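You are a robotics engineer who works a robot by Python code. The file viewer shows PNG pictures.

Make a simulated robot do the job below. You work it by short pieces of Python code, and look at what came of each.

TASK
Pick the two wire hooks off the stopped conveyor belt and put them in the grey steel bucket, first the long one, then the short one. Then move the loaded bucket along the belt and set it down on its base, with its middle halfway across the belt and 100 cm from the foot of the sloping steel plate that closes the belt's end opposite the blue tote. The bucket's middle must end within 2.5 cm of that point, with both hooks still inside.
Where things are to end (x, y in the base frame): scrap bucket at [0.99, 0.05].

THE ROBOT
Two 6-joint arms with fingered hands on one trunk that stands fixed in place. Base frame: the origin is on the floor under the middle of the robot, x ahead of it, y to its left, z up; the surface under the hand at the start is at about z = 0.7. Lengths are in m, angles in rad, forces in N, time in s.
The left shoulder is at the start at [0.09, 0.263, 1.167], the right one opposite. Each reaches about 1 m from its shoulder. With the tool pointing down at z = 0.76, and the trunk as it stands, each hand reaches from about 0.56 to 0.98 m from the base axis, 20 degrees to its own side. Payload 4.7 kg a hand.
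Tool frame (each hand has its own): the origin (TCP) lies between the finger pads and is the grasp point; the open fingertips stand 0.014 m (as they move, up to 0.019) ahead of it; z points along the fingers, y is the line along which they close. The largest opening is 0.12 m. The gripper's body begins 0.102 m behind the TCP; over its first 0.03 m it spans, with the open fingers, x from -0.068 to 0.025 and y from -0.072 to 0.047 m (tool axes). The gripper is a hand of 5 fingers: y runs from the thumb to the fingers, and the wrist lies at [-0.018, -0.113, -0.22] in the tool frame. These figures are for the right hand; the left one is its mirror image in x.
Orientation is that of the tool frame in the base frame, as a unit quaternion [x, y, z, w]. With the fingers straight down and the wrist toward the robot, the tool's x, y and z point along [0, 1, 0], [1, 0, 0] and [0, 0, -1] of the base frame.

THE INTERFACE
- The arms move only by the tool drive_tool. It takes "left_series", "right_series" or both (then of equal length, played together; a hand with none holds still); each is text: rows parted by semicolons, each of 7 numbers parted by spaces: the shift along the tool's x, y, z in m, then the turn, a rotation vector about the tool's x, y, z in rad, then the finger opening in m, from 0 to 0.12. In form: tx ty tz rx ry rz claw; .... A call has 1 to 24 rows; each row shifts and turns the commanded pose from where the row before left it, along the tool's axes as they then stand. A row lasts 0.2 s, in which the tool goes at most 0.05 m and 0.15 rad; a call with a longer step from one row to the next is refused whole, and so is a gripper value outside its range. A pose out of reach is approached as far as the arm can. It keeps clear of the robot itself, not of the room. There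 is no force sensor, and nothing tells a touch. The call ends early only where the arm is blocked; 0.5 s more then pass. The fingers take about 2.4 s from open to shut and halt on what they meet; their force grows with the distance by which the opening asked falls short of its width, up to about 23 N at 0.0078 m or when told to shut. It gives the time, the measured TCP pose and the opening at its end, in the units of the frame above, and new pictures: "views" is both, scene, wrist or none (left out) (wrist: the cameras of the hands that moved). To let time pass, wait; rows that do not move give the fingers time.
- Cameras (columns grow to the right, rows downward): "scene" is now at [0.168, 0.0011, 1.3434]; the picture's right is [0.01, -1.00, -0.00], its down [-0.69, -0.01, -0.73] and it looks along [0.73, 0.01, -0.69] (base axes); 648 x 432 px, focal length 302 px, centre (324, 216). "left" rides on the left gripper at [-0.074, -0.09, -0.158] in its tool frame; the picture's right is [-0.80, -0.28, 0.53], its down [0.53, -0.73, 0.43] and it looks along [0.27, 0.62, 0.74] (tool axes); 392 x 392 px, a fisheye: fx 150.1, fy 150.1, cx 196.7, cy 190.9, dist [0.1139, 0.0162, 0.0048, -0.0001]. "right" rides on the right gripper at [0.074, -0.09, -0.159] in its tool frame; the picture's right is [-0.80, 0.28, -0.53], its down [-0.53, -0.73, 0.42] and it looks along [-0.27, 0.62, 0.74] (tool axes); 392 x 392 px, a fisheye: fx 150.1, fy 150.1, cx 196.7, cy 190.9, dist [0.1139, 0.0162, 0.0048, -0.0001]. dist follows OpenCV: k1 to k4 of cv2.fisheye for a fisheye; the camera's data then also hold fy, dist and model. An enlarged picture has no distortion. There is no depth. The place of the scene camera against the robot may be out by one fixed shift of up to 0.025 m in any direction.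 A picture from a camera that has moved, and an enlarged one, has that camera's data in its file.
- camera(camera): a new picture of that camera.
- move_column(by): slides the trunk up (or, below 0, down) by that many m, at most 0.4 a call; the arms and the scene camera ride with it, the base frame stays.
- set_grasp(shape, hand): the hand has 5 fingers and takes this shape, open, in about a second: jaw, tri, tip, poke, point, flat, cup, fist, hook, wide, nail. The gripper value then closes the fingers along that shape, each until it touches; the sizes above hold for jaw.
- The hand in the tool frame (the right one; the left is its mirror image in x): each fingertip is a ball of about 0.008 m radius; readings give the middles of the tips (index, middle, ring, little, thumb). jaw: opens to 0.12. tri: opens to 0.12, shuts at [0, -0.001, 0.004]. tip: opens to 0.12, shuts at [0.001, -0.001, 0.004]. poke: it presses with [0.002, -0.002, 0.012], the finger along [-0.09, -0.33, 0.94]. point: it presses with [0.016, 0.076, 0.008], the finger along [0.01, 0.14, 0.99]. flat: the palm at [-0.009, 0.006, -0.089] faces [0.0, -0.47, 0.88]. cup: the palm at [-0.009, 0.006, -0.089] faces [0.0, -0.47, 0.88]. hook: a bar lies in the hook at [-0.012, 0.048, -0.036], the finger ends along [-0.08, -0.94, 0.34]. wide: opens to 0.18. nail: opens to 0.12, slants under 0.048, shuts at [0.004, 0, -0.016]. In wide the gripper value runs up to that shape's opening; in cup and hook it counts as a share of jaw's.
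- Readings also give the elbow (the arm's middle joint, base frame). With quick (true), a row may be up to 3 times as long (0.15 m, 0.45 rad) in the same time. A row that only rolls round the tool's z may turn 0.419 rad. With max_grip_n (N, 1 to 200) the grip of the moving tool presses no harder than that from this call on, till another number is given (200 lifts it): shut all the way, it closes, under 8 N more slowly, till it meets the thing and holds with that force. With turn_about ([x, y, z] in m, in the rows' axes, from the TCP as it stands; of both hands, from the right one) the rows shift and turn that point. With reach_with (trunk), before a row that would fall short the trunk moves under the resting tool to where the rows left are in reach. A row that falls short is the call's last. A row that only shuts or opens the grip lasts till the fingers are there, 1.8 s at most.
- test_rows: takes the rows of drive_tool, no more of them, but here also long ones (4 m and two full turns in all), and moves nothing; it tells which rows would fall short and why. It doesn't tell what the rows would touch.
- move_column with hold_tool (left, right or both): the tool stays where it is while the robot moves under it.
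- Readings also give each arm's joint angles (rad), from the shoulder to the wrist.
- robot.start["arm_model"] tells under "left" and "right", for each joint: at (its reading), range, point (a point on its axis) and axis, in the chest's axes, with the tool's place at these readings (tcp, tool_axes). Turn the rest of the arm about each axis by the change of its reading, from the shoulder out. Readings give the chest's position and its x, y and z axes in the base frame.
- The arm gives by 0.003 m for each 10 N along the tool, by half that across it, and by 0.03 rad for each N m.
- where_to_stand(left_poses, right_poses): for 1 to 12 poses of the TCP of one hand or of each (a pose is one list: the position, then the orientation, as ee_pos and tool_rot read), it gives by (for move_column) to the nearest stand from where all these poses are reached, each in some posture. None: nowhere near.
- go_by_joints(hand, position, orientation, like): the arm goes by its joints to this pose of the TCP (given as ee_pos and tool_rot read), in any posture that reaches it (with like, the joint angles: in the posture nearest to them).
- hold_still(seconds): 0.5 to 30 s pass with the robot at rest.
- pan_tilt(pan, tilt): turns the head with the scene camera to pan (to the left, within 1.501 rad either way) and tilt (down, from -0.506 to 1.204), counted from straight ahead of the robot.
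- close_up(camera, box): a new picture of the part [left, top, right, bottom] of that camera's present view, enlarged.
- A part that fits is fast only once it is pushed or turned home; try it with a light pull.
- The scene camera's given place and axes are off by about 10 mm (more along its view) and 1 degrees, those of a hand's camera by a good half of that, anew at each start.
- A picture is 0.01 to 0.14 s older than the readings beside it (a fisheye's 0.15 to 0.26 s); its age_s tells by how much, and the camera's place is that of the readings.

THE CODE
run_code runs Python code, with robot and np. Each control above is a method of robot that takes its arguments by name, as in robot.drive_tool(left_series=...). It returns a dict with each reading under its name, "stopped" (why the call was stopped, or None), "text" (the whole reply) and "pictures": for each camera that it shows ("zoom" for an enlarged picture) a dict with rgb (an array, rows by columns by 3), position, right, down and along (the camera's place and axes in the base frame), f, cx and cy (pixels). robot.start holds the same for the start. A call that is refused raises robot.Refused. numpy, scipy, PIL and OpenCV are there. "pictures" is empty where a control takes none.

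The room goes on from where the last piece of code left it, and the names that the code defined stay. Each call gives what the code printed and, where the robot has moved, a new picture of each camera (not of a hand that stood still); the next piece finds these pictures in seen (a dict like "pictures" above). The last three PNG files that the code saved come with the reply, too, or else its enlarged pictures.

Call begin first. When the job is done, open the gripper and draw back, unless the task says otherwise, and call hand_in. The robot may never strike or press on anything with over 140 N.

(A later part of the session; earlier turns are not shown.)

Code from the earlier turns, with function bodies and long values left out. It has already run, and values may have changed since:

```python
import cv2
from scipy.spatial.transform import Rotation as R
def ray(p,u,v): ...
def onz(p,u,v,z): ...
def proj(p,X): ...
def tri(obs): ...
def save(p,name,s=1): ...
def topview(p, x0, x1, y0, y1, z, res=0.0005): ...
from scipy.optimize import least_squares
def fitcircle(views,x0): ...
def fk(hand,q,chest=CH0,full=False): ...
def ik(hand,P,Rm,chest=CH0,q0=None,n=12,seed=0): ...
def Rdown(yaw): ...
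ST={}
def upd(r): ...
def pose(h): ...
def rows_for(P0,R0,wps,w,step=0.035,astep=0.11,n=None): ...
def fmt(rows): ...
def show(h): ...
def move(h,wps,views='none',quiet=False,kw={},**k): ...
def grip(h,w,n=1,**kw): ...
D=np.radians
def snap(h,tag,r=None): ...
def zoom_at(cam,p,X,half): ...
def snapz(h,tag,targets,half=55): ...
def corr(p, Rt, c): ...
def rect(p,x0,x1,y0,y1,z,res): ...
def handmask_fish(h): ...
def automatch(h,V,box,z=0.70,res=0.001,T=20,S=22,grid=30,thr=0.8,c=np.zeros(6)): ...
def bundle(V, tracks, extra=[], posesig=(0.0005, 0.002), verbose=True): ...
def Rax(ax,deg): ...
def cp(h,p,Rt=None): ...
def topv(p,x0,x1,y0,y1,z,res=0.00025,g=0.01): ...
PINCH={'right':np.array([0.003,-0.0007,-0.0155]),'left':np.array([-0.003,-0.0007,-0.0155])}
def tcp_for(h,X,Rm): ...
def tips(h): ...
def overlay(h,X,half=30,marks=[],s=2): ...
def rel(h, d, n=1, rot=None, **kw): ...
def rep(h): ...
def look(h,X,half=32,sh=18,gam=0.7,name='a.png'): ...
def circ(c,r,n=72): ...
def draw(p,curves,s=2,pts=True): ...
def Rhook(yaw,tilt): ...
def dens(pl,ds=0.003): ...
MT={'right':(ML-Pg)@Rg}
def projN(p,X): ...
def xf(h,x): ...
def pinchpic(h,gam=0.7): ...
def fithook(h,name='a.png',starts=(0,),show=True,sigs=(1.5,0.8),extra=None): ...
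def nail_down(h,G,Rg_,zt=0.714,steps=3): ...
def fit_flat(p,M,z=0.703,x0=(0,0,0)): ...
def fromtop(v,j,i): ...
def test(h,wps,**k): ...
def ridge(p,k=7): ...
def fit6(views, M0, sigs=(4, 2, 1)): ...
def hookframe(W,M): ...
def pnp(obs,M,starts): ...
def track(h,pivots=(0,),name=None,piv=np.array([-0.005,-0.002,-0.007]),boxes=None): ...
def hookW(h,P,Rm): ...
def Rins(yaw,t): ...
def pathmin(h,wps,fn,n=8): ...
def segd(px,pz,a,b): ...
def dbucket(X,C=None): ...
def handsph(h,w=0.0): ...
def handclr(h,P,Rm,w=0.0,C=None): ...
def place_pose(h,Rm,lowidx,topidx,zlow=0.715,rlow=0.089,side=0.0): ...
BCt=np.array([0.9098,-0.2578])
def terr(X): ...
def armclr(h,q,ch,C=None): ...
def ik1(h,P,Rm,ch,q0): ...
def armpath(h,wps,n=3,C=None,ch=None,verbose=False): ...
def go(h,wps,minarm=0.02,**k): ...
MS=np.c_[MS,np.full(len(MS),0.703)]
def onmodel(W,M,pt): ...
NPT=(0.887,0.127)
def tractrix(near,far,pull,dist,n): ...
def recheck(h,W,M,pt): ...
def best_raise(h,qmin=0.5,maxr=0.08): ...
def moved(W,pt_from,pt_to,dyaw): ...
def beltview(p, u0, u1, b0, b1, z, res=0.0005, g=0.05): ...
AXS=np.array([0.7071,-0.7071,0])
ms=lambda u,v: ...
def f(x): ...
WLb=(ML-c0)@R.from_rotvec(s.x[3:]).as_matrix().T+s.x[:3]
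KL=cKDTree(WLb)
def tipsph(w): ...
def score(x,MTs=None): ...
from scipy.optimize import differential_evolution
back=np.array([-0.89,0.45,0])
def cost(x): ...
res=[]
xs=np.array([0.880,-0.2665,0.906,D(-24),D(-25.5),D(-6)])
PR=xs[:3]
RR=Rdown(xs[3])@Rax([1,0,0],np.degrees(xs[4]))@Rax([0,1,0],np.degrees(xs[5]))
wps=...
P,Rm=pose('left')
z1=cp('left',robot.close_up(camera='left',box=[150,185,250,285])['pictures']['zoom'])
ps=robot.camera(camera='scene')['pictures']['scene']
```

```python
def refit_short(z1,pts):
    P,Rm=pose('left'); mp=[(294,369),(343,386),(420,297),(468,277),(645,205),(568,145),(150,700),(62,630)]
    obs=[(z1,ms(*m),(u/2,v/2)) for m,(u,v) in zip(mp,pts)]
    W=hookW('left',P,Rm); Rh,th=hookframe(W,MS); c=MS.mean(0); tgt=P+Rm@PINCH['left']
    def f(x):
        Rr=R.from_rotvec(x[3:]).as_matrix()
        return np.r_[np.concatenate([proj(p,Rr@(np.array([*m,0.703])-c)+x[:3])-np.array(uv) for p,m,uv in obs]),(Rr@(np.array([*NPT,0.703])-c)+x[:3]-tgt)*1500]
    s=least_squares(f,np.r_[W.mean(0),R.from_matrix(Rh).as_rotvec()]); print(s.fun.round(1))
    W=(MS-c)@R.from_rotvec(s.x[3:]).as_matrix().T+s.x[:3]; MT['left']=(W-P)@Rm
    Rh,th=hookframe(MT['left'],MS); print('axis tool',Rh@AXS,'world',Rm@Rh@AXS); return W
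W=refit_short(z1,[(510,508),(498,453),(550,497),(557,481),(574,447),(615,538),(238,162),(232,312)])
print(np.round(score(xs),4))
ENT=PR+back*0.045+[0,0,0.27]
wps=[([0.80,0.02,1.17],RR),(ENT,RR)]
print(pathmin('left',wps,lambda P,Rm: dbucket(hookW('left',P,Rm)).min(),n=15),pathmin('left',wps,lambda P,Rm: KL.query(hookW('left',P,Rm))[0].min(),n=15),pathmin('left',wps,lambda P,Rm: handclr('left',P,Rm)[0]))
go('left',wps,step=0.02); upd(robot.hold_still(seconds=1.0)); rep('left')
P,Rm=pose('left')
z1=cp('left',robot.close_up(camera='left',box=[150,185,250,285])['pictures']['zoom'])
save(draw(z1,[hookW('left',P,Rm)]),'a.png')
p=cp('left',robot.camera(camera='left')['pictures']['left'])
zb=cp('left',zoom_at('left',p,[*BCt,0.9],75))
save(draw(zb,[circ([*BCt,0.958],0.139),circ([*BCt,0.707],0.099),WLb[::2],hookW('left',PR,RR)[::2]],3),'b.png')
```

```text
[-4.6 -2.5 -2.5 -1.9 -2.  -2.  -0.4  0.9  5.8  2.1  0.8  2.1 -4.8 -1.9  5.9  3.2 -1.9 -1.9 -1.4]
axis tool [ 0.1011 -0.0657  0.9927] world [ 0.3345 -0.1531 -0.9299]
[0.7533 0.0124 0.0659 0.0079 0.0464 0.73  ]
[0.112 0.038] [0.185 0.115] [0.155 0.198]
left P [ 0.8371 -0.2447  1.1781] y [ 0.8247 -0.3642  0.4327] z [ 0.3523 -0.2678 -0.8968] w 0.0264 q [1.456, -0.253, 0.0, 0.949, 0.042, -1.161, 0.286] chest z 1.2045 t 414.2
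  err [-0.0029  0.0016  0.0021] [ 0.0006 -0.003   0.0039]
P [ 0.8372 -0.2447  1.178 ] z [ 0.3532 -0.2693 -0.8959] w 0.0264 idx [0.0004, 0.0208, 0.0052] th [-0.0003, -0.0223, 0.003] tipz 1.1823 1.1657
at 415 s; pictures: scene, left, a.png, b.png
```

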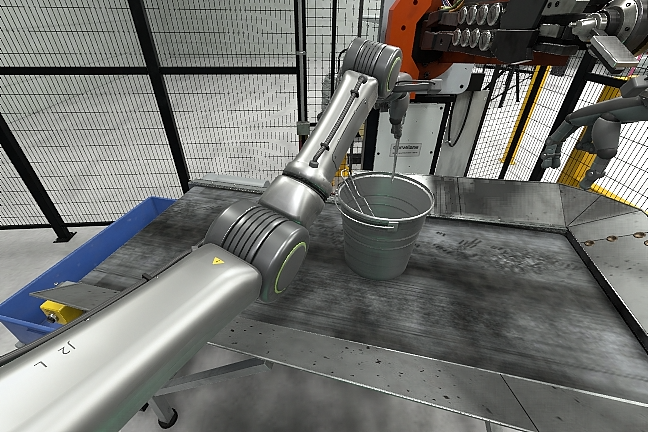

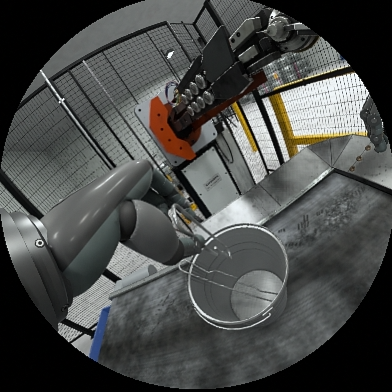

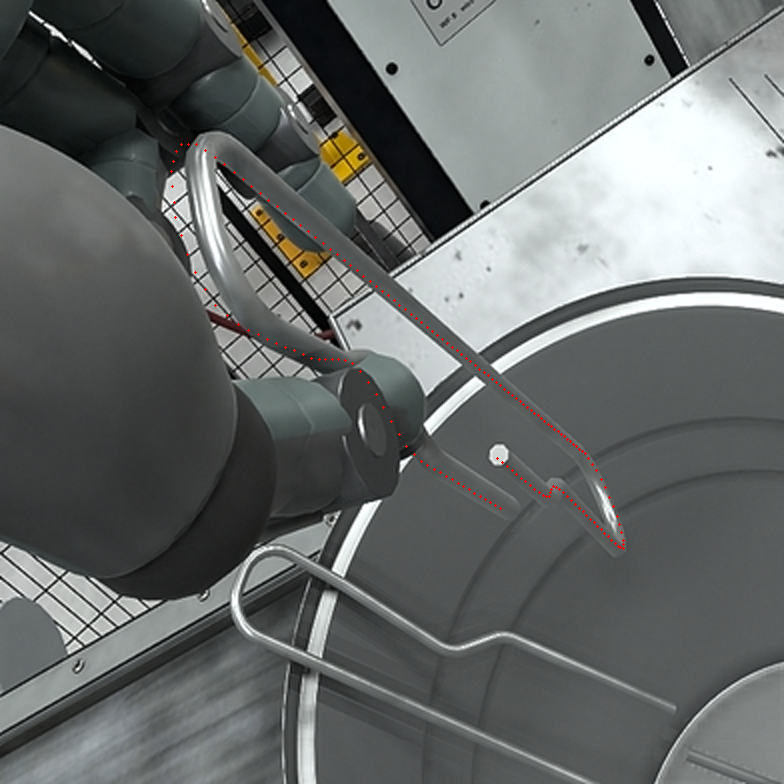

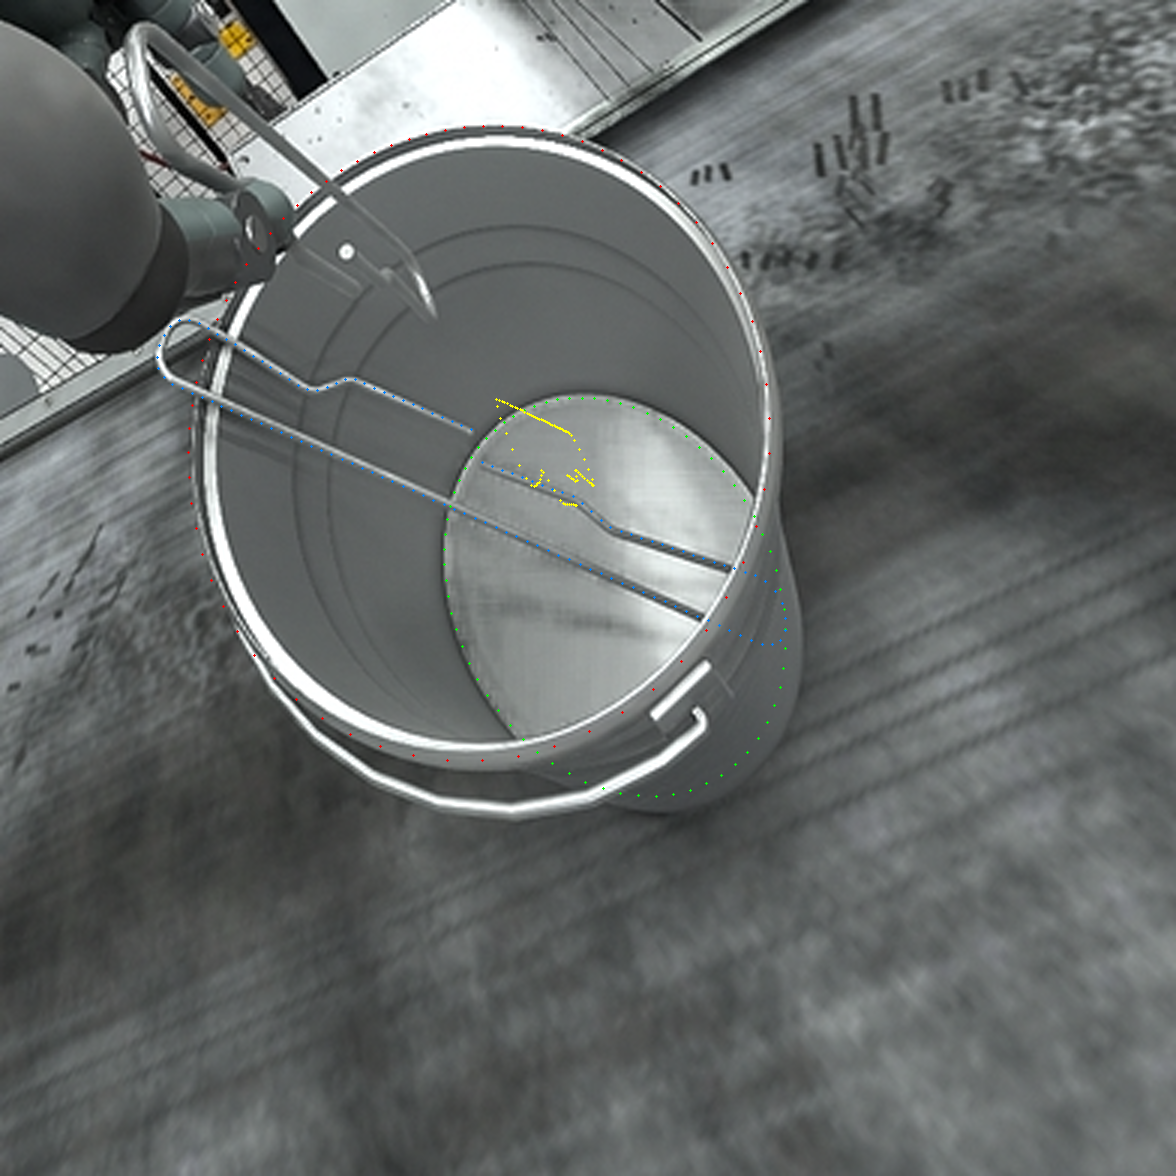

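```python
def cost(x):
    reach,hb,hl,sl,wall,zl=score(x)
    return max(zl,0.714)+30*max(0,0.714-zl)+20*(max(0,reach-0.756)+max(0,0.014-hb)+max(0,0.016-hl)+max(0,0.016-sl)+max(0,0.01-wall))
s=differential_evolution(cost,[(0.86,0.91),(-0.30,-0.24),(0.88,0.95),(D(-30),D(-18)),(D(-28),D(-24)),(D(-7),D(-5))],seed=0,maxiter=50,popsize=10,tol=1e-4,polish=False)
xs=s.x; print(xs[:3],np.degrees(xs[3:]),np.round(score(xs),4))
PR=xs[:3]; RR=Rdown(xs[3])@Rax([1,0,0],np.degrees(xs[4]))@Rax([0,1,0],np.degrees(xs[5]))
upd(robot.move_column(by=-0.06,hold_tool='left'))
w1=[(PR+back*0.006+[0,0,0.12],RR)]
def rpt(wps): print('hook-bucket',pathmin('left',wps,lambda P,Rm: dbucket(hookW('left',P,Rm)).min(),n=15),'hook-hook',pathmin('left',wps,lambda P,Rm: KL.query(hookW('left',P,Rm))[0].min(),n=15),'hand',pathmin('left',wps,lambda P,Rm: handclr('left',P,Rm,0.027)[0]))
rpt(w1+[(PR,RR)])
go('left',w1,step=0.015)
upd(robot.move_column(by=-0.06,hold_tool='left'))
go('left',[(PR+[0,0,0.03],RR)],step=0.012); upd(robot.hold_still(seconds=0.7))
P,Rm=pose('left'); p=cp('left',robot.camera(camera='left')['pictures']['left'])
save(draw(p,[circ([*BCt,0.958],0.139),circ([*BCt,0.707],0.099),WLb[::2],hookW('left',P,Rm)[::2]],2),'a.png')
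pr=robot.camera(camera='right')['pictures']['right']; save(zoom_at('right',pr,[0.86,-0.24,0.96],50),'b.png',2)
```

```text
[ 0.8798 -0.2734  0.9072] [-25.0052 -25.9021  -6.6904] [0.7559 0.0142 0.0712 0.0163 0.0388 0.7317]
hook-bucket [0.058 0.025] hook-hook [0.049 0.016] hand [0.087 0.014]
left P [ 0.8748 -0.2706  1.0273] y [ 0.8148 -0.3817  0.4363] z [ 0.3431 -0.2891 -0.8937] w 0.0264 q [1.473, -0.267, 0.0, 0.613, 0.079, -0.829, 0.26] chest z 1.1437 t 419.8
  err [0.0003 0.0001 0.0001] [ 0.0005  0.0004 -0.0016]
left P [ 0.8795 -0.2733  0.9381] y [ 0.8161 -0.3809  0.4345] z [ 0.3423 -0.2872 -0.8946] w 0.0257 q [1.461, -0.276, 0.0, 0.543, 0.068, -0.75, 0.258] chest z 1.0829 t 424.4
  err [-0.0003  0.0001  0.0009] [0.002  0.0019 0.0002]
at 425 s; pictures: scene, right, left, a.png, b.png
```

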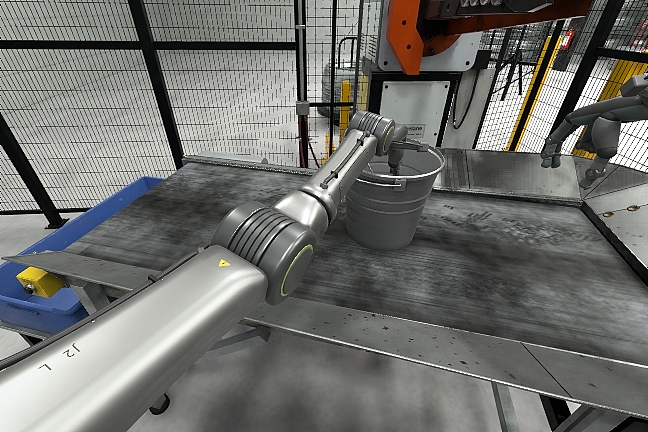

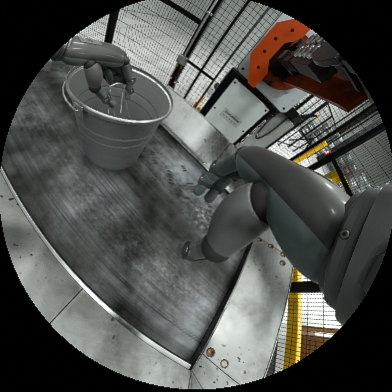

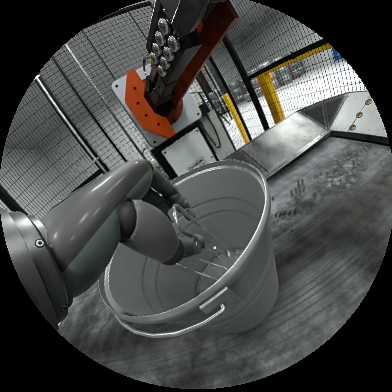

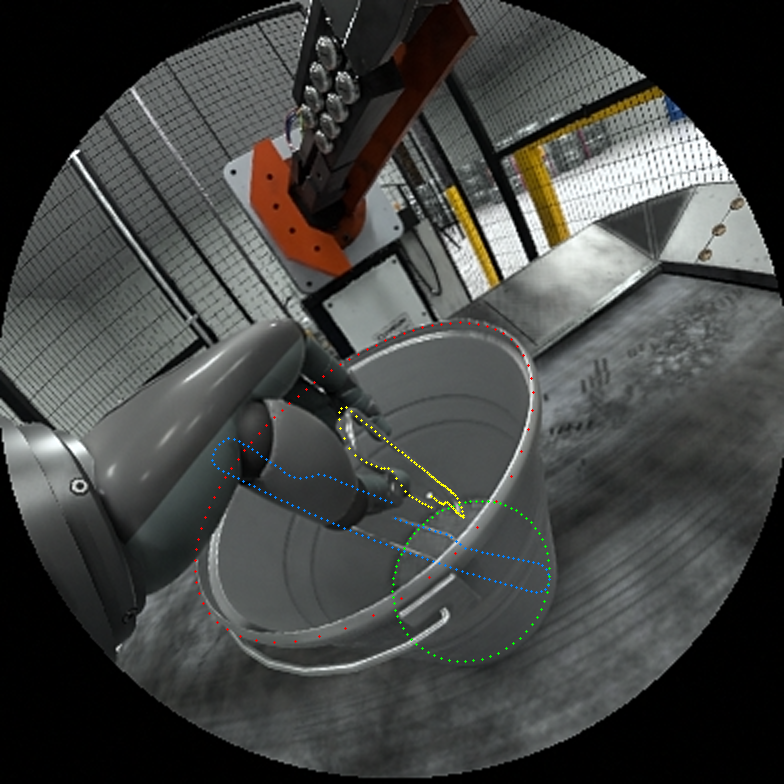

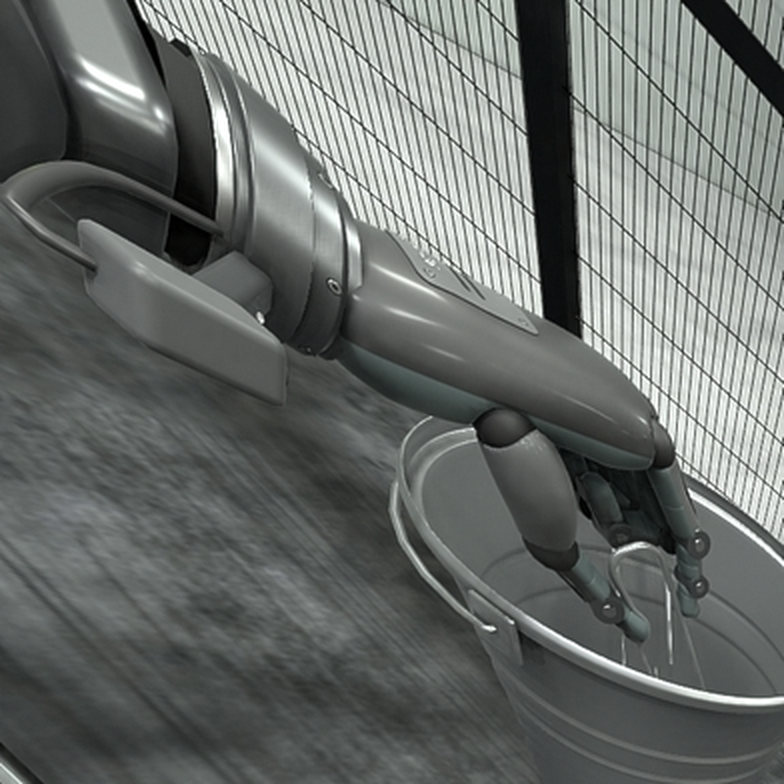

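```python
go('left',[(PR,RR)],step=0.008); upd(robot.hold_still(seconds=0.7))
P,Rm=pose('left')
zr=cp('right',zoom_at('right',pr,[0.85,-0.25,0.95],40))
S=tipsph(0.026); C=P+S[:,:3]@Rm.T
im=draw(zr,[circ([*BCt,0.958],0.139)],2)
for c_,r_ in zip(C,S[:,3]):
    u,v=proj(zr,c_)*2; cv2.circle(im,(int(u),int(v)),int(2*zr['f']*r_/((c_-zr['position'])@zr['along'])),(255,255,0),1)
save(im,'b.png'); print((dbucket(C)-S[:,3]).round(3))
z1=cp('left',robot.close_up(camera='left',box=[150,185,270,305])['pictures']['zoom']); save(draw(z1,[hookW('left',P,Rm)[::3]]),'a.png')
```

```text
left P [ 0.8791 -0.2731  0.9062] y [ 0.8148 -0.3817  0.4363] z [ 0.3431 -0.2891 -0.8937] w 0.0259 q [1.426, -0.29, 0.0, 0.518, 0.047, -0.696, 0.257] chest z 1.0829 t 426.3
  err [-0.0007  0.0003 -0.001 ] [ 0.0005  0.0004 -0.0016]
[0.085 0.066 0.062 0.089 0.095 0.086 0.104 0.091 0.096 0.074 0.053 0.049 0.044 0.019 0.014 0.013 0.044 0.067 0.054]
at 427 s; pictures: scene, left, b.png, a.png
```

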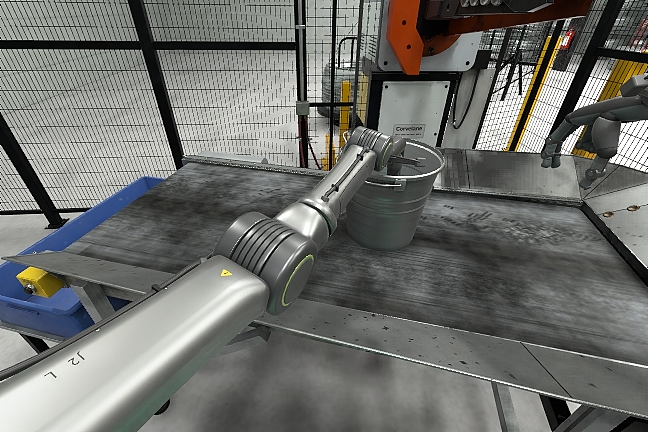

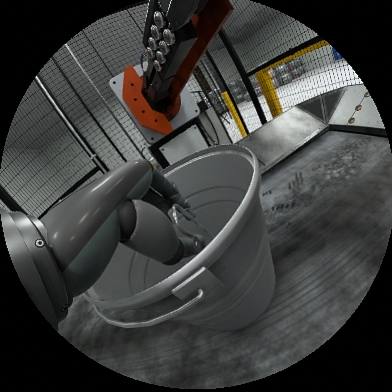

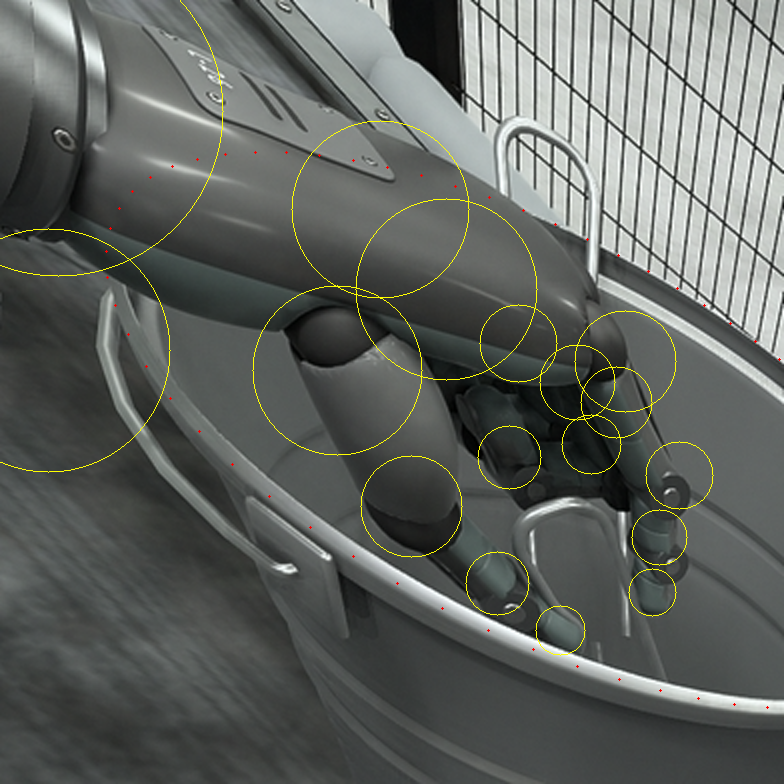

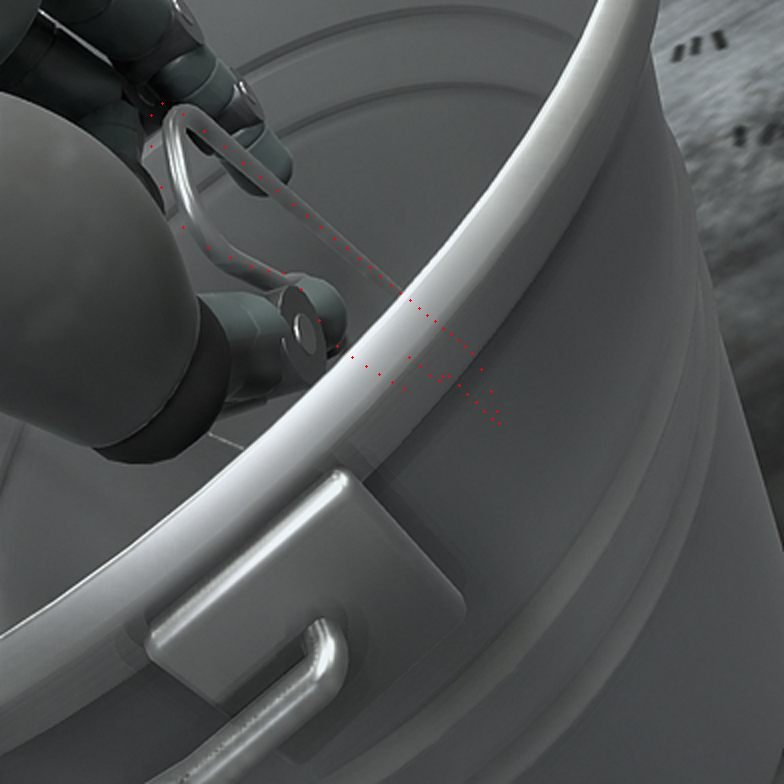

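```python
go('left',[(PR+np.array([0.005,-0.003,-0.014]),RR)],step=0.006)
ims=[]
for w in (0.034,0.052):
    grip('left',w,n=3); upd(robot.hold_still(seconds=0.7))
    ims.append(np.asarray(robot.close_up(camera='left',box=[130,165,270,305])['pictures']['zoom']['rgb']))
ims.append(np.asarray(zoom_at('right',pr,[0.87,-0.25,0.93],40)['rgb']))
save(np.hstack(ims),'a.png',1.4)
```

```text
left P [ 0.8864 -0.2758  0.8931] y [ 0.8138 -0.379   0.4406] z [ 0.3493 -0.2871 -0.892 ] w 0.0259 q [1.497, -0.284, 0.0, 0.335, 0.075, -0.567, 0.265] chest z 1.0829 t 428.2
  err [ 0.0016  0.0006 -0.0001] [ 0.0013 -0.0053  0.0022]
width 0.0316 tips [0.0002, 0.0255, 0.0052] [0.0002, -0.0267, 0.0038] None
width 0.0531 tips [0.0001, 0.0345, 0.0053] [-0.0007, -0.0358, 0.0027] None
at 433 s; pictures: scene, left, a.png
```

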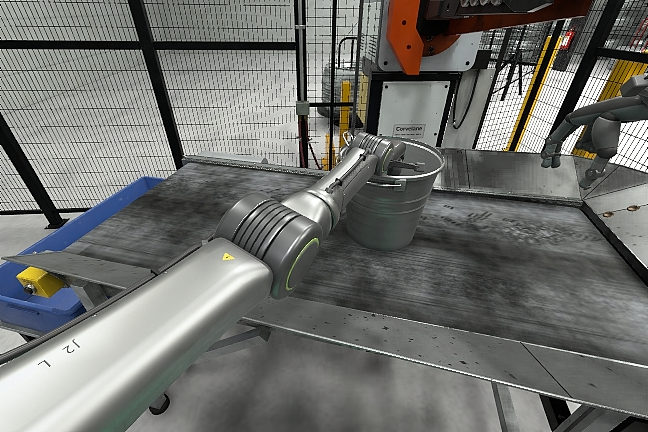

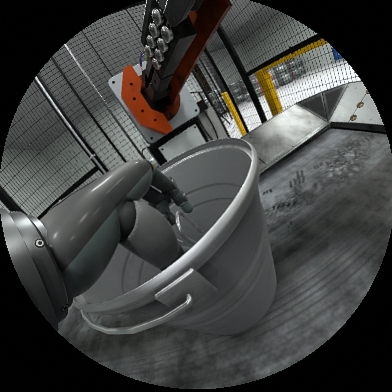

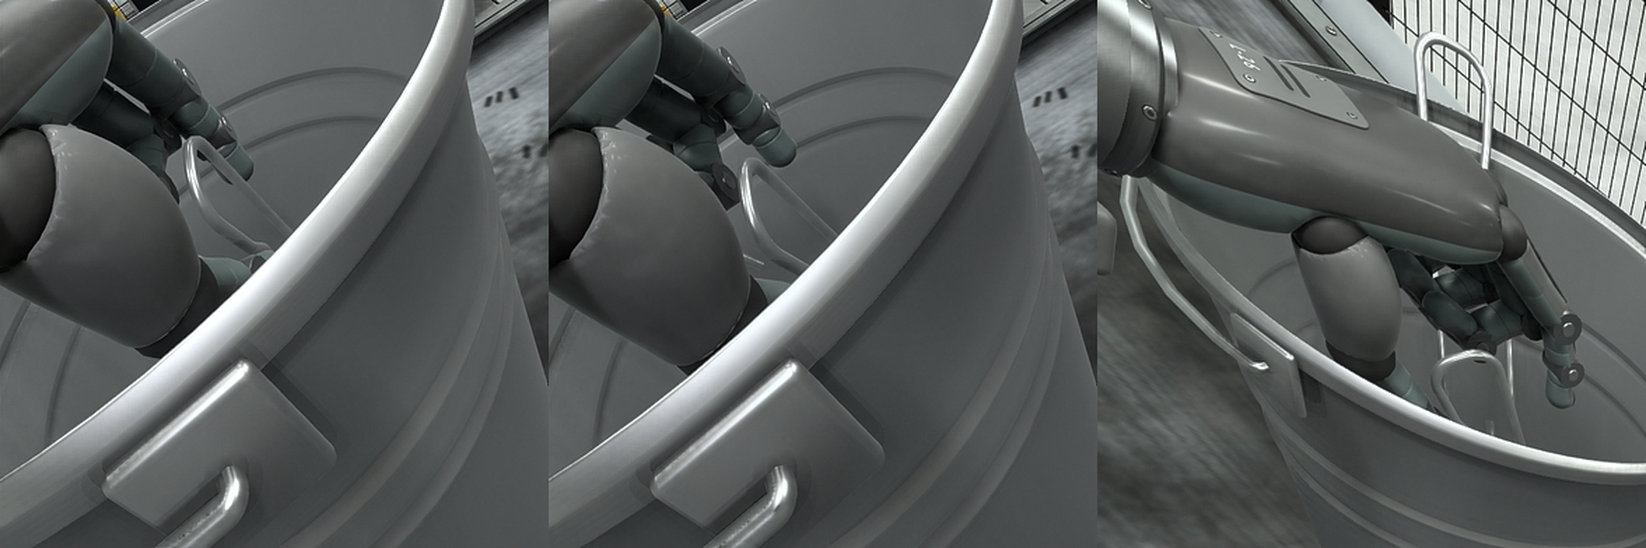

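```python
P,Rm=pose('left')
wps=[(P+[-0.003,0.002,0.022],Rm),(P+[-0.018,0.014,0.055],Rm),(P+[-0.04,0.03,0.10],Rm)]
def hc(P,Rm):
    S=tipsph(0.052); return (dbucket(P+S[:,:3]@Rm.T)-S[:,3])[[0,2,3,12,13]].min()
print(hc(P,Rm),pathmin('left',wps,hc))
ims=[]
for w_ in wps:
    go('left',[w_],step=0.006,quiet=True); upd(robot.hold_still(seconds=0.6))
    ims.append(np.vstack([np.asarray(robot.close_up(camera='left',box=[130,165,290,325])['pictures']['zoom']['rgb']),np.asarray(zoom_at('right',pr,[0.87,-0.25,0.95],45)['rgb'])]))
save(np.hstack(ims),'a.png',1.3)
```

```text
0.01915291540990473 [0.018 0.015 0.017]
at 441 s; pictures: scene, left, a.png
```

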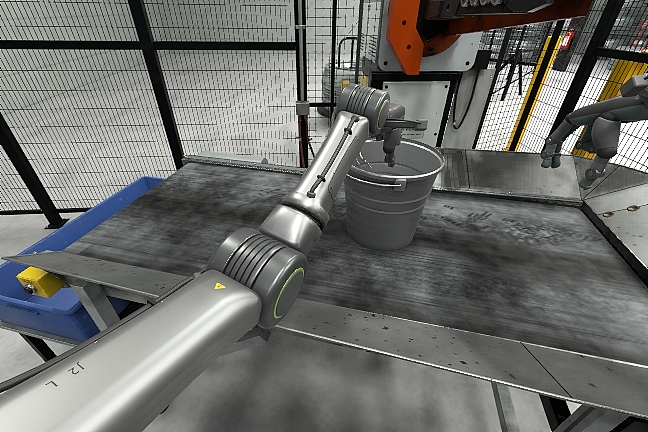

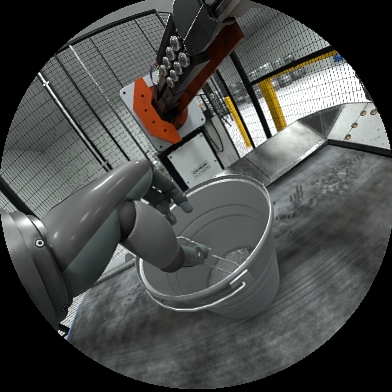

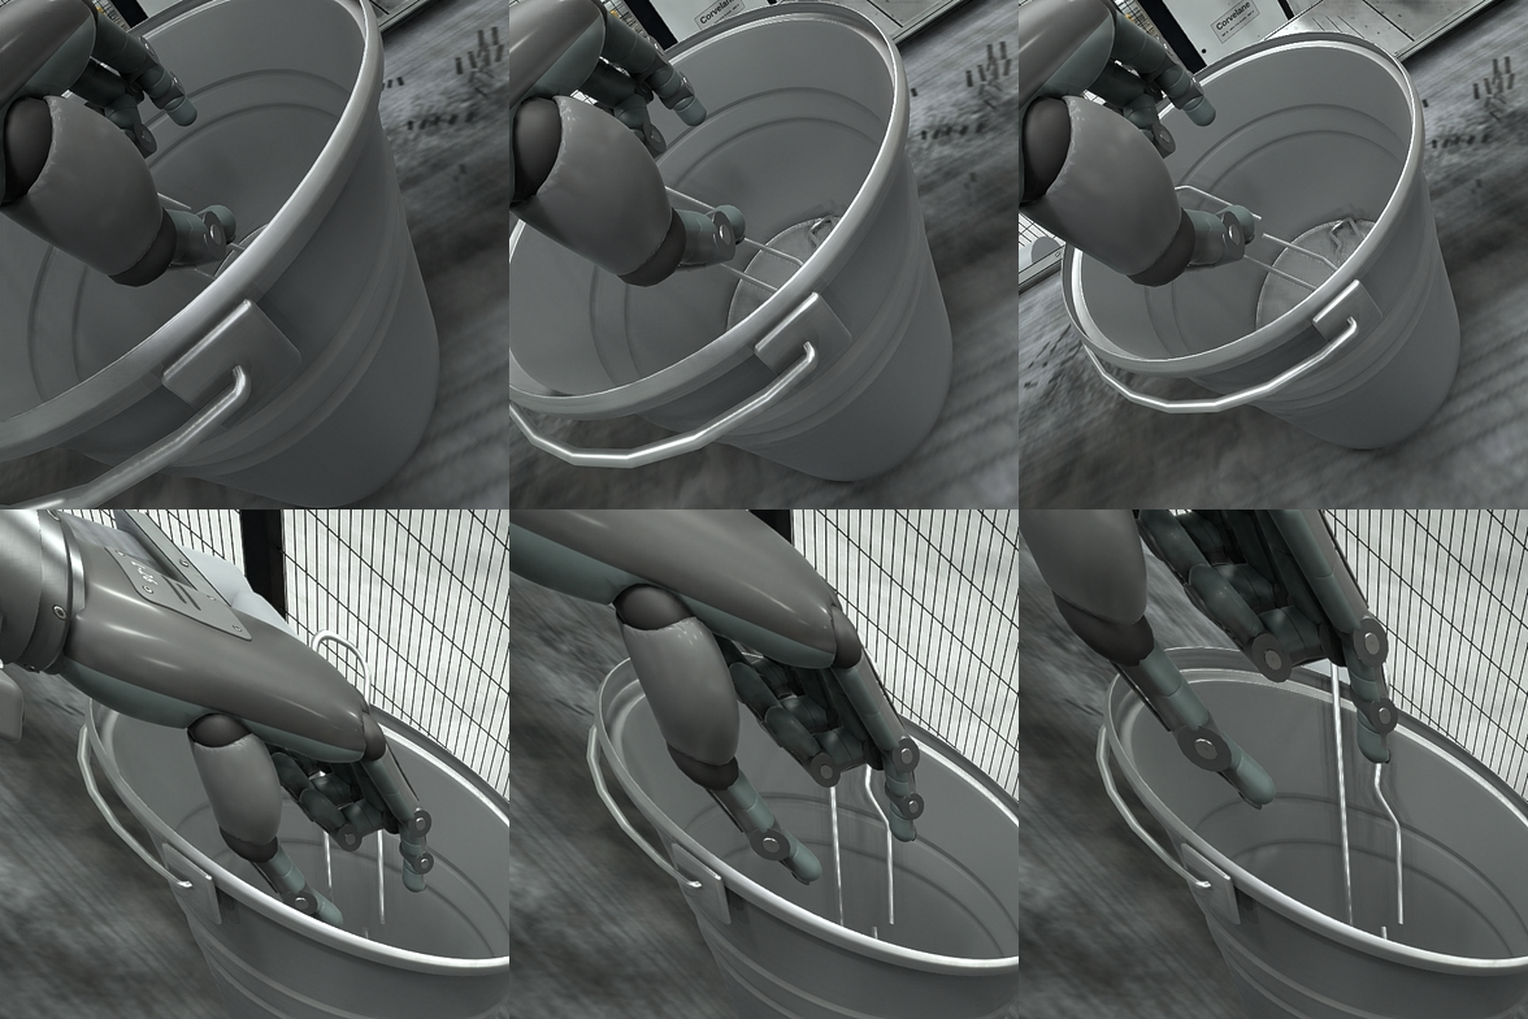

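```python
import inspect
print(pose('left')); print(pose('right'))
print({k:v for k,v in ST.items() if k not in('pictures','text')})
p=robot.camera(camera='scene')['pictures']['scene']; save(p,'s.png',2)
p=robot.camera(camera='left')['pictures']['left']; save(p,'l.png',2)
p=robot.camera(camera='right')['pictures']['right']; save(p,'r.png',2)
```

```text
(array([ 0.8481, -0.246 ,  0.994 ]), array([[ 0.4684,  0.8118,  0.3487],
       [ 0.8778, -0.3828, -0.2879],
       [-0.1002,  0.4409, -0.8919]]))
(array([ 0.6606, -0.541 ,  1.0212]), array([[-0.0028,  1.    , -0.0014],
       [ 1.    ,  0.0028,  0.0042],
       [ 0.0042, -0.0014, -1.    ]]))
{'stopped': None, 't': 440.6, 'left_ee_pos': [0.8481, -0.246, 0.994], 'left_tool_rot': [0.828, 0.51, 0.075, 0.22], 'left_width': 0.0529, 'left_shape': 'tip', 'left_fingertips': [[0.0001, 0.0345, 0.0053], [0.01, -0.0052, -0.0557], [0.0294, -0.0084, -0.0664], [0.0435, -0.0095, -0.0741], [-0.0007, -0.0358, 0.0027]], 'left_joint angles': [1.354, -0.276, 0.0, 0.932, 0.04, -1.045, 0.229], 'left_elbow': [0.4491, 0.052, 0.9881], 'right_ee_pos': [0.6606, -0.541, 1.0212], 'right_tool_rot': [0.706, 0.708, 0.001, -0.002], 'right_width': 0.0694, 'right_shape': 'tri', 'right_fingertips': [[0.0106, 0.044, 0.0049], [-0.0106, 0.0453, 0.0047], [-0.0309, -0.0084, -0.0666], [-0.0431, -0.0096, -0.0731], [0.0001, -0.0448, 0.0043]], 'right_joint angles': [0.803, 1.15, 0.0, 1.658, 1.103, -1.737, 0.293], 'right_elbow': [0.3095, -0.6224, 1.0179], "right joints allow a turn about the tool's z of": [0.524, -1.047], 'trunk travel left (down, up)': [-0.562, 0.378], 'chest position': [0.0053, -0.003, 1.0829], 'chest axes': [[1.0, 0.0, -0.0049], [0.0, 1.0, 0.0031], [0.0049, -0.0031, 1.0]], 'head pan, tilt': [-0.101, 0.6], "left joints allow a turn about the tool's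 z of": [0.873, -0.873], 'right hand out of reach, approached as far as the arm can': 'row 5 (row 5: joint 5 at its end (1 is at the shoulder); short by 0.006 m and 0.017 rad)'}
at 441 s; pictures: s.png, l.png, r.png
```

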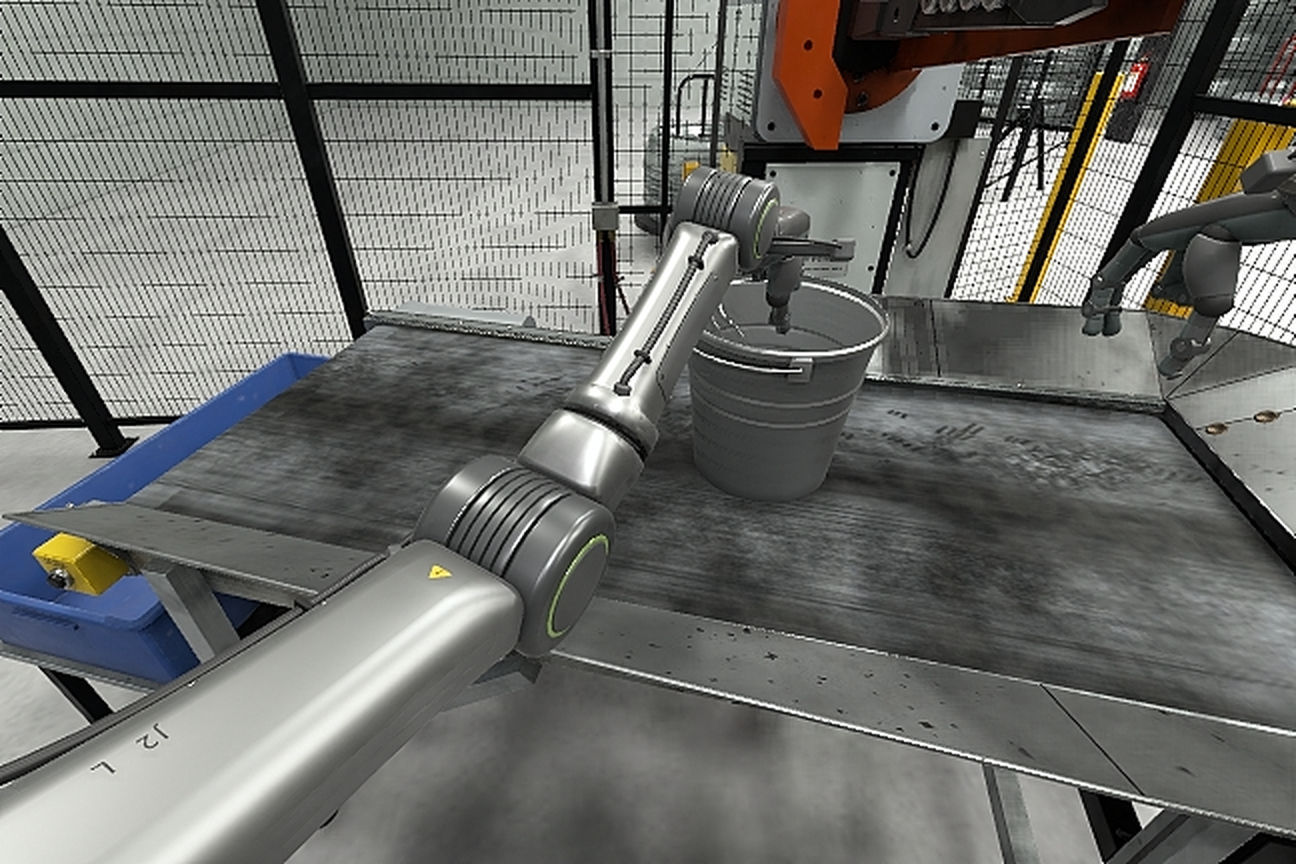

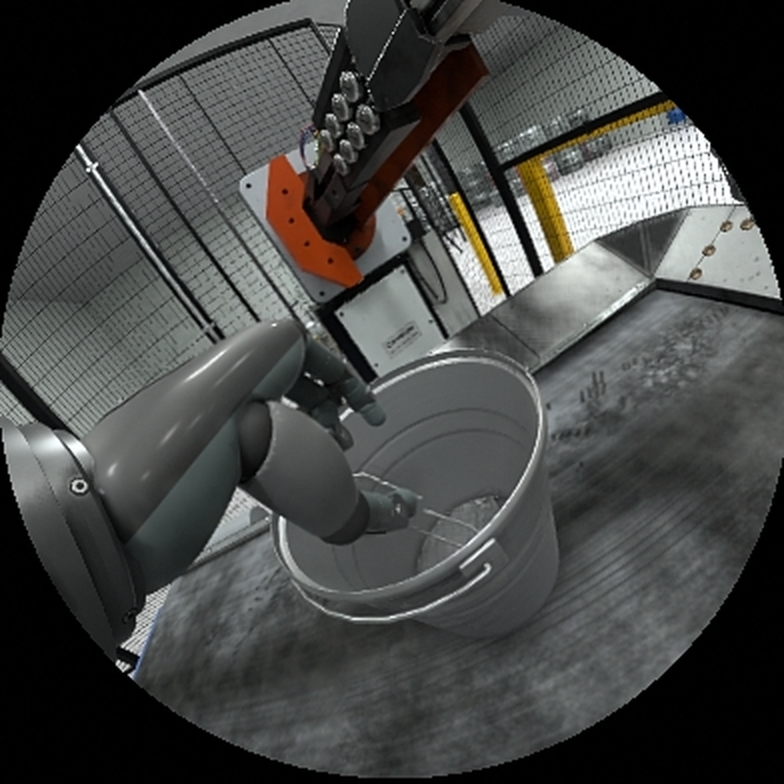

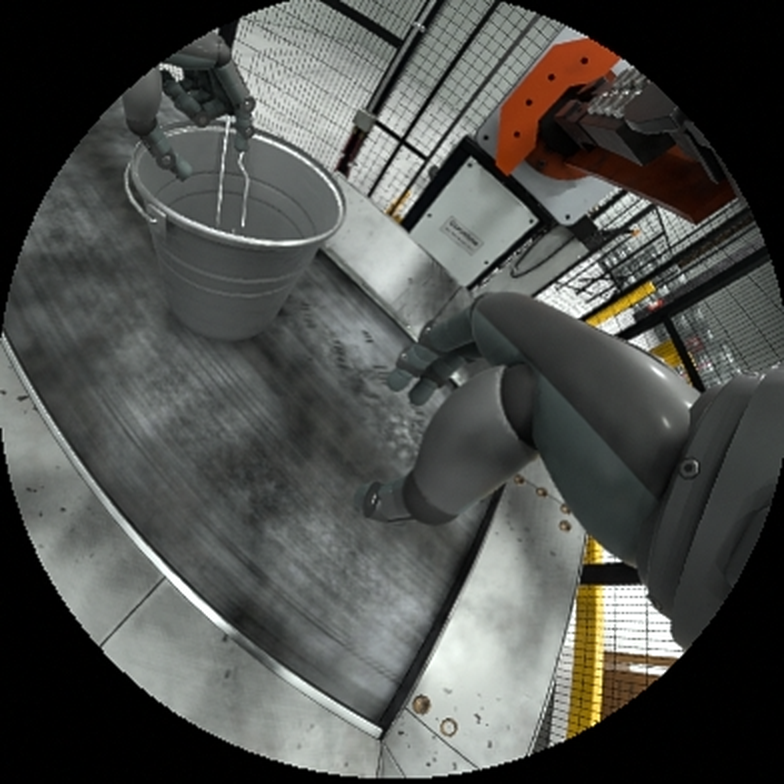

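```python
r=robot.move_column(by=0.10); upd(r)
show('left'); show('right')
ch=np.array(ST['chest position']); print(ch)
for h in ('left','right'):
    print(h,[ (j['range']) for j in robot.start['arm_model'][h]['joints']] if 'joints' in robot.start['arm_model'][h] else robot.start['arm_model'][h])
def Rrim(h,theta,phi=90.,lean=0.):
    # phi: heading of the rim point of the LEFT hand; y radial inward
    a=D(phi if h=='left' else phi+180)
    out=np.array([np.cos(a),np.sin(a),0.]); y=-out
    f=np.array([np.cos(D(phi-90)),np.sin(D(phi-90)),0.])
    z=np.sin(D(theta))*f+np.array([0,0,-np.cos(D(theta))])
    x=np.cross(y,z); Rm=np.c_[x,y,z]
    # lean: rotate about forward axis so the fingers follow the tapered wall
    from scipy.spatial.transform import Rotation as Ro
    s=-1 if h=='left' else 1
    return Ro.from_rotvec(f*D(lean)*s).as_matrix()@Rm, out
TG=np.array([0.99,0.05])
for theta in (45,50,55,60):
  for h in ('left','right'):
    Rm,out=Rrim(h,theta,90,8)
    for C,nm in ((np.array(BCt[:2]),'start'),(TG,'end')):
        P=np.r_[C,0.935]+0.128*out
        for cz in (1.1,1.18):
            c2=ch.copy(); c2[2]=cz
            res=ik(h,P,Rm,c2)
            print(theta,h,nm,cz,res if not isinstance(res,list) else [np.round(x,2) if not isinstance(x,tuple) else x for x in res][:2])
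print(Rrim('left',55,90,8)[0],Rrim('right',55,90,8)[0])
```

```text
5, -0.7617, 0.3938], [0.6076, -0.0002, -0.7942]], 'slides': [False, False, False, False, False, False, False], 'tcp': [0.5479, -0.4366, 0.0323], 'tool_axes': [[0.0005, 1.0, 0.0001], [1.0, -0.0005, 0.0073], [0.0073, 0.0001, -1.0]]}
45 left start 1.1 [(array([ 1.2727, -0.0754,  0.    ,  0.7944,  0.647 , -0.9922, -1.4018]), np.float64(3.1993937251361876e-13)), (array([ 1.2728, -0.0755,  0.    ,  0.7934, -2.4943,  0.9915,  1.7393]), np.float64(7.782318660037331e-10))]
45 left start 1.18 [(array([ 1.1932, -0.1035,  0.    ,  0.7178,  0.6743, -0.8737, -1.5168]), np.float64(7.309162017315473e-11)), (array([ 1.1933, -0.1036,  0.    ,  0.7168, -2.4669,  0.873 ,  1.6242]), np.float64(4.336928593270507e-09))]
45 left end 1.1 [(array([ 1.4324,  0.3598,  0.    ,  0.1712,  1.2575, -1.0354, -2.097 ]), np.float64(0.0008587519241425135)), (array([ 1.4324,  0.3596,  0.    ,  0.1706, -1.884 ,  1.035 ,  1.0441]), np.float64(0.0008735025529202039))]
45 left end 1.18 [(array([ 1.3345,  0.326 ,  0.    ,  0.1712,  1.3094, -0.9635, -2.1988]), np.float64(0.007332344264606079)), (array([ 1.3345,  0.3258,  0.    ,  0.1706, -1.832 ,  0.9632,  0.9423]), np.float64(0.00734660616638874))]
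45 right start 1.1 [(array([ 1.072 ,  0.6502,  0.    ,  0.7719,  1.3799, -1.3133, -1.9041]), np.float64(1.3801211606648748e-14)), (array([ 1.0713,  0.6502,  0.    ,  0.7733, -1.7618,  1.313 ,  1.2384]), np.float64(3.9666808646117173e-10))]
45 right start 1.18 [(array([ 1.0035,  0.6069,  0.    ,  0.6976,  1.4061, -1.2423, -2.0384]), np.float64(1.6661679774418784e-11)), (array([ 1.0028,  0.6068,  0.    ,  0.6991, -1.7357,  1.242 ,  1.1042]), np.float64(8.732357081537873e-09))]
45 right end 1.1 [(array([ 1.4741,  0.2206,  0.    ,  0.1711,  1.1766, -0.9219, -1.9937]), np.float64(0.0007152641297297719)), (array([ 1.4741,  0.2204,  0.    ,  0.171 , -1.965 ,  0.9217,  1.1481]), np.float64(0.000612210272543697))]
45 right end 1.18 [(array([ 1.3748,  0.188 ,  0.    ,  0.171 ,  1.2282, -0.8467, -2.1006]), np.float64(0.007441906868357091)), (array([ 1.3748,  0.1878,  0.    ,  0.1711, -1.9136,  0.8465,  1.0412]), np.float64(0.007342514956122611))]
50 left start 1.1 [(array([ 1.2126, -0.0972,  0.    ,  0.8887,  0.5885, -0.9563, -1.4222]), np.float64(5.69402280289489e-08)), (array([ 1.2127, -0.0972,  0.    ,  0.8878, -2.5528,  0.9556,  1.7189]), np.float64(4.884339628731886e-09))]
50 left start 1.18 [(array([ 1.1311, -0.1244,  0.    ,  0.81  ,  0.6209, -0.8336, -1.5407]), np.float64(7.300846996736883e-12)), (array([ 1.1312, -0.1244,  0.    ,  0.8091, -2.5204,  0.833 ,  1.6003]), np.float64(2.4713303266498206e-08))]
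50 left end 1.1 [(array([ 1.263 ,  0.3549,  0.    ,  0.5343,  1.1902, -1.0327, -1.9518]), np.float64(2.134758862771254e-08)), (array([ 1.2632,  0.3547,  0.    ,  0.5335, -1.9512,  1.0323,  1.1891]), np.float64(2.802916363890979e-10))]
50 left end 1.18 [(array([ 1.239 ,  0.3217,  0.    ,  0.3576,  1.2965, -0.9389, -2.1681]), np.float64(4.9175839361346923e-11)), (array([ 1.2392,  0.3214,  0.    ,  0.3566, -1.8447,  0.9385,  0.9726]), np.float64(1.1631196876845502e-12))]
50 right start 1.1 [(array([ 1.0049,  0.6542,  0.    ,  0.8796,  1.4086, -1.2413, -1.9149]), np.float64(2.1434976946430654e-08)), (array([ 1.0044,  0.6541,  0.    ,  0.8807, -1.7331,  1.241 ,  1.2274]), np.float64(1.0686264626837723e-08))]
50 right start 1.18 [(array([ 0.9362,  0.6082,  0.    ,  0.8045,  1.4394, -1.1739, -2.0558]), np.float64(2.8244613489047803e-13)), (array([ 0.9356,  0.6081,  0.    ,  0.8057, -1.7025,  1.1735,  1.0866]), np.float64(9.497523218558365e-14))]
50 right end 1.1 [(array([ 1.3055,  0.2098,  0.    ,  0.5329,  1.0571, -0.938 , -1.8433]), np.float64(1.5407791656057383e-08)), (array([ 1.3047,  0.2096,  0.    ,  0.5346, -2.0853,  0.938 ,  1.2994]), np.float64(1.2438608951911716e-09))]
50 right end 1.18 [(array([ 1.2818,  0.1803,  0.    ,  0.3521,  1.1853, -0.8255, -2.0674]), np.float64(4.332827526709699e-12)), (array([ 1.2804,  0.18  ,  0.    ,  0.3553, -1.9582,  0.8258,  1.0766]), np.float64(2.4598585429524383e-09))]
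55 left start 1.1 [(array([ 1.1591, -0.1191,  0.    ,  0.9615,  0.5398, -0.9093, -1.456 ]), np.float64(1.1695174518068357e-08)), (array([ 1.1592, -0.1191,  0.    ,  0.9606, -2.6015,  0.9086,  1.6851]), np.float64(2.8727248460326397e-08))]
55 left start 1.18 [(array([ 1.0775, -0.1449,  0.    ,  0.8777,  0.5819, -0.7815, -1.5814]), np.float64(6.016509473542512e-12)), (array([ 1.0776, -0.1449,  0.    ,  0.8768, -2.5594,  0.7808,  1.5596]), np.float64(1.1715638671154906e-13))]
55 left end 1.1 [(array([ 1.1835,  0.348 ,  0.    ,  0.6805,  1.1792, -0.9856, -1.9439]), np.float64(1.7685736786774571e-10)), (array([ 1.1836,  0.3478,  0.    ,  0.6797, -1.9622,  0.9852,  1.1971]), np.float64(5.463679335850071e-09))]
55 left end 1.18 [(array([ 1.1381,  0.3139,  0.    ,  0.5512,  1.2733, -0.8993, -2.1352]), np.float64(1.1877824092685065e-10)), (array([ 1.1382,  0.3136,  0.    ,  0.5504, -1.868 ,  0.8989,  1.0057]), np.float64(3.0053603733934624e-12))]
55 right start 1.1 [(array([ 0.9468,  0.6558,  0.    ,  0.9638,  1.4361, -1.1654, -1.943 ]), np.float64(8.893656641682978e-14)), (array([ 0.9463,  0.6557,  0.    ,  0.9648, -1.7057,  1.1651,  1.1992]), np.float64(7.80922599403863e-14))]
55 right start 1.18 [(array([ 0.8794,  0.6071,  0.    ,  0.8843,  1.4745, -1.1023, -2.094 ]), np.float64(2.991242649033498e-12)), (array([ 0.8789,  0.607 ,  0.    ,  0.8854, -1.6674,  1.1019,  1.0483]), np.float64(5.373156355251218e-14))]
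55 right end 1.1 [(array([ 1.2274,  0.1982,  0.    ,  0.6761,  1.0225, -0.8993, -1.8356]), np.float64(4.3449260272248256e-10)), (array([ 1.2268,  0.1979,  0.    ,  0.6772, -2.1197,  0.8992,  1.3067]), np.float64(1.5828704900966603e-08))]
55 right end 1.18 [(array([ 1.1812,  0.1682,  0.    ,  0.544 ,  1.1307, -0.7956, -2.0311]), np.float64(2.9155698501470366e-11)), (array([ 1.1806,  0.168 ,  0.    ,  0.5454, -2.0119,  0.7955,  1.1117]), np.float64(7.729873378915198e-13))]
60 left start 1.1 [(array([ 1.1106, -0.1408,  0.    ,  1.0173,  0.5011, -0.8525, -1.5014]), np.float64(3.4299222546946784e-09)), (array([ 1.1107, -0.1407,  0.    ,  1.0164, -2.6402,  0.8518,  1.6397]), np.float64(4.674712212355362e-13))]
60 left start 1.18 [(array([ 1.0301, -0.1646,  0.    ,  0.9263,  0.5577, -0.7192, -1.6371]), np.float64(1.7079069085618203e-12)), (array([ 1.0302, -0.1646,  0.    ,  0.9254, -2.5835,  0.7185,  1.5039]), np.float64(8.469006651621524e-13))]
60 left end 1.1 [(array([ 1.1225,  0.3398,  0.    ,  0.779 ,  1.1811, -0.928 , -1.9686]), np.float64(7.305947937337764e-12)), (array([ 1.1226,  0.3395,  0.    ,  0.7783, -1.9603,  0.9277,  1.1723]), np.float64(3.0739815740629773e-08))]
60 left end 1.18 [(array([ 1.0733,  0.3049,  0.    ,  0.656 ,  1.2846, -0.8451, -2.1669]), np.float64(7.937533825162891e-13)), (array([ 1.0734,  0.3047,  0.    ,  0.6553, -1.8567,  0.8448,  0.974 ]), np.float64(1.5307974088018488e-10))]
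60 right start 1.1 [(array([ 0.8952,  0.6548,  0.    ,  1.0304,  1.4651, -1.0877, -1.9862]), np.float64(2.1511210722171896e-14)), (array([ 0.8947,  0.6547,  0.    ,  1.0312, -1.6767,  1.0874,  1.1559]), np.float64(5.8046226228357685e-09))]
60 right start 1.18 [(array([ 0.8303,  0.6036,  0.    ,  0.9444,  1.5145, -1.0301, -2.1504]), np.float64(5.979874253671442e-12)), (array([ 0.8298,  0.6034,  0.    ,  0.9454, -1.6275,  1.0297,  0.9919]), np.float64(3.105744529592983e-10))]
60 right end 1.1 [(array([ 1.1672,  0.1858,  0.    ,  0.7722,  1.0063, -0.8472, -1.8604]), np.float64(4.366905491091428e-11)), (array([ 1.1668,  0.1856,  0.    ,  0.773 , -2.1359,  0.8471,  1.2818]), np.float64(2.2348140287283397e-09))]
60 right end 1.18 [(array([ 1.1169,  0.1559,  0.    ,  0.6465,  1.1238, -0.7455, -2.0629]), np.float64(5.231826183933153e-13)), (array([ 1.1164,  0.1557,  0.    ,  0.6475, -2.0186,  0.7454,  1.0795]), np.float64(9.239790749517585e-13))]
[[ 0.5736 -0.      0.8192]
 [ 0.114  -0.9903 -0.0798]
 [ 0.8112  0.1392 -0.568 ]] [[-0.5736  0.      0.8192]
 [ 0.114   0.9903  0.0798]
 [-0.8112  0.1392 -0.568 ]]
at 443 s; pictures: scene, right, left
```

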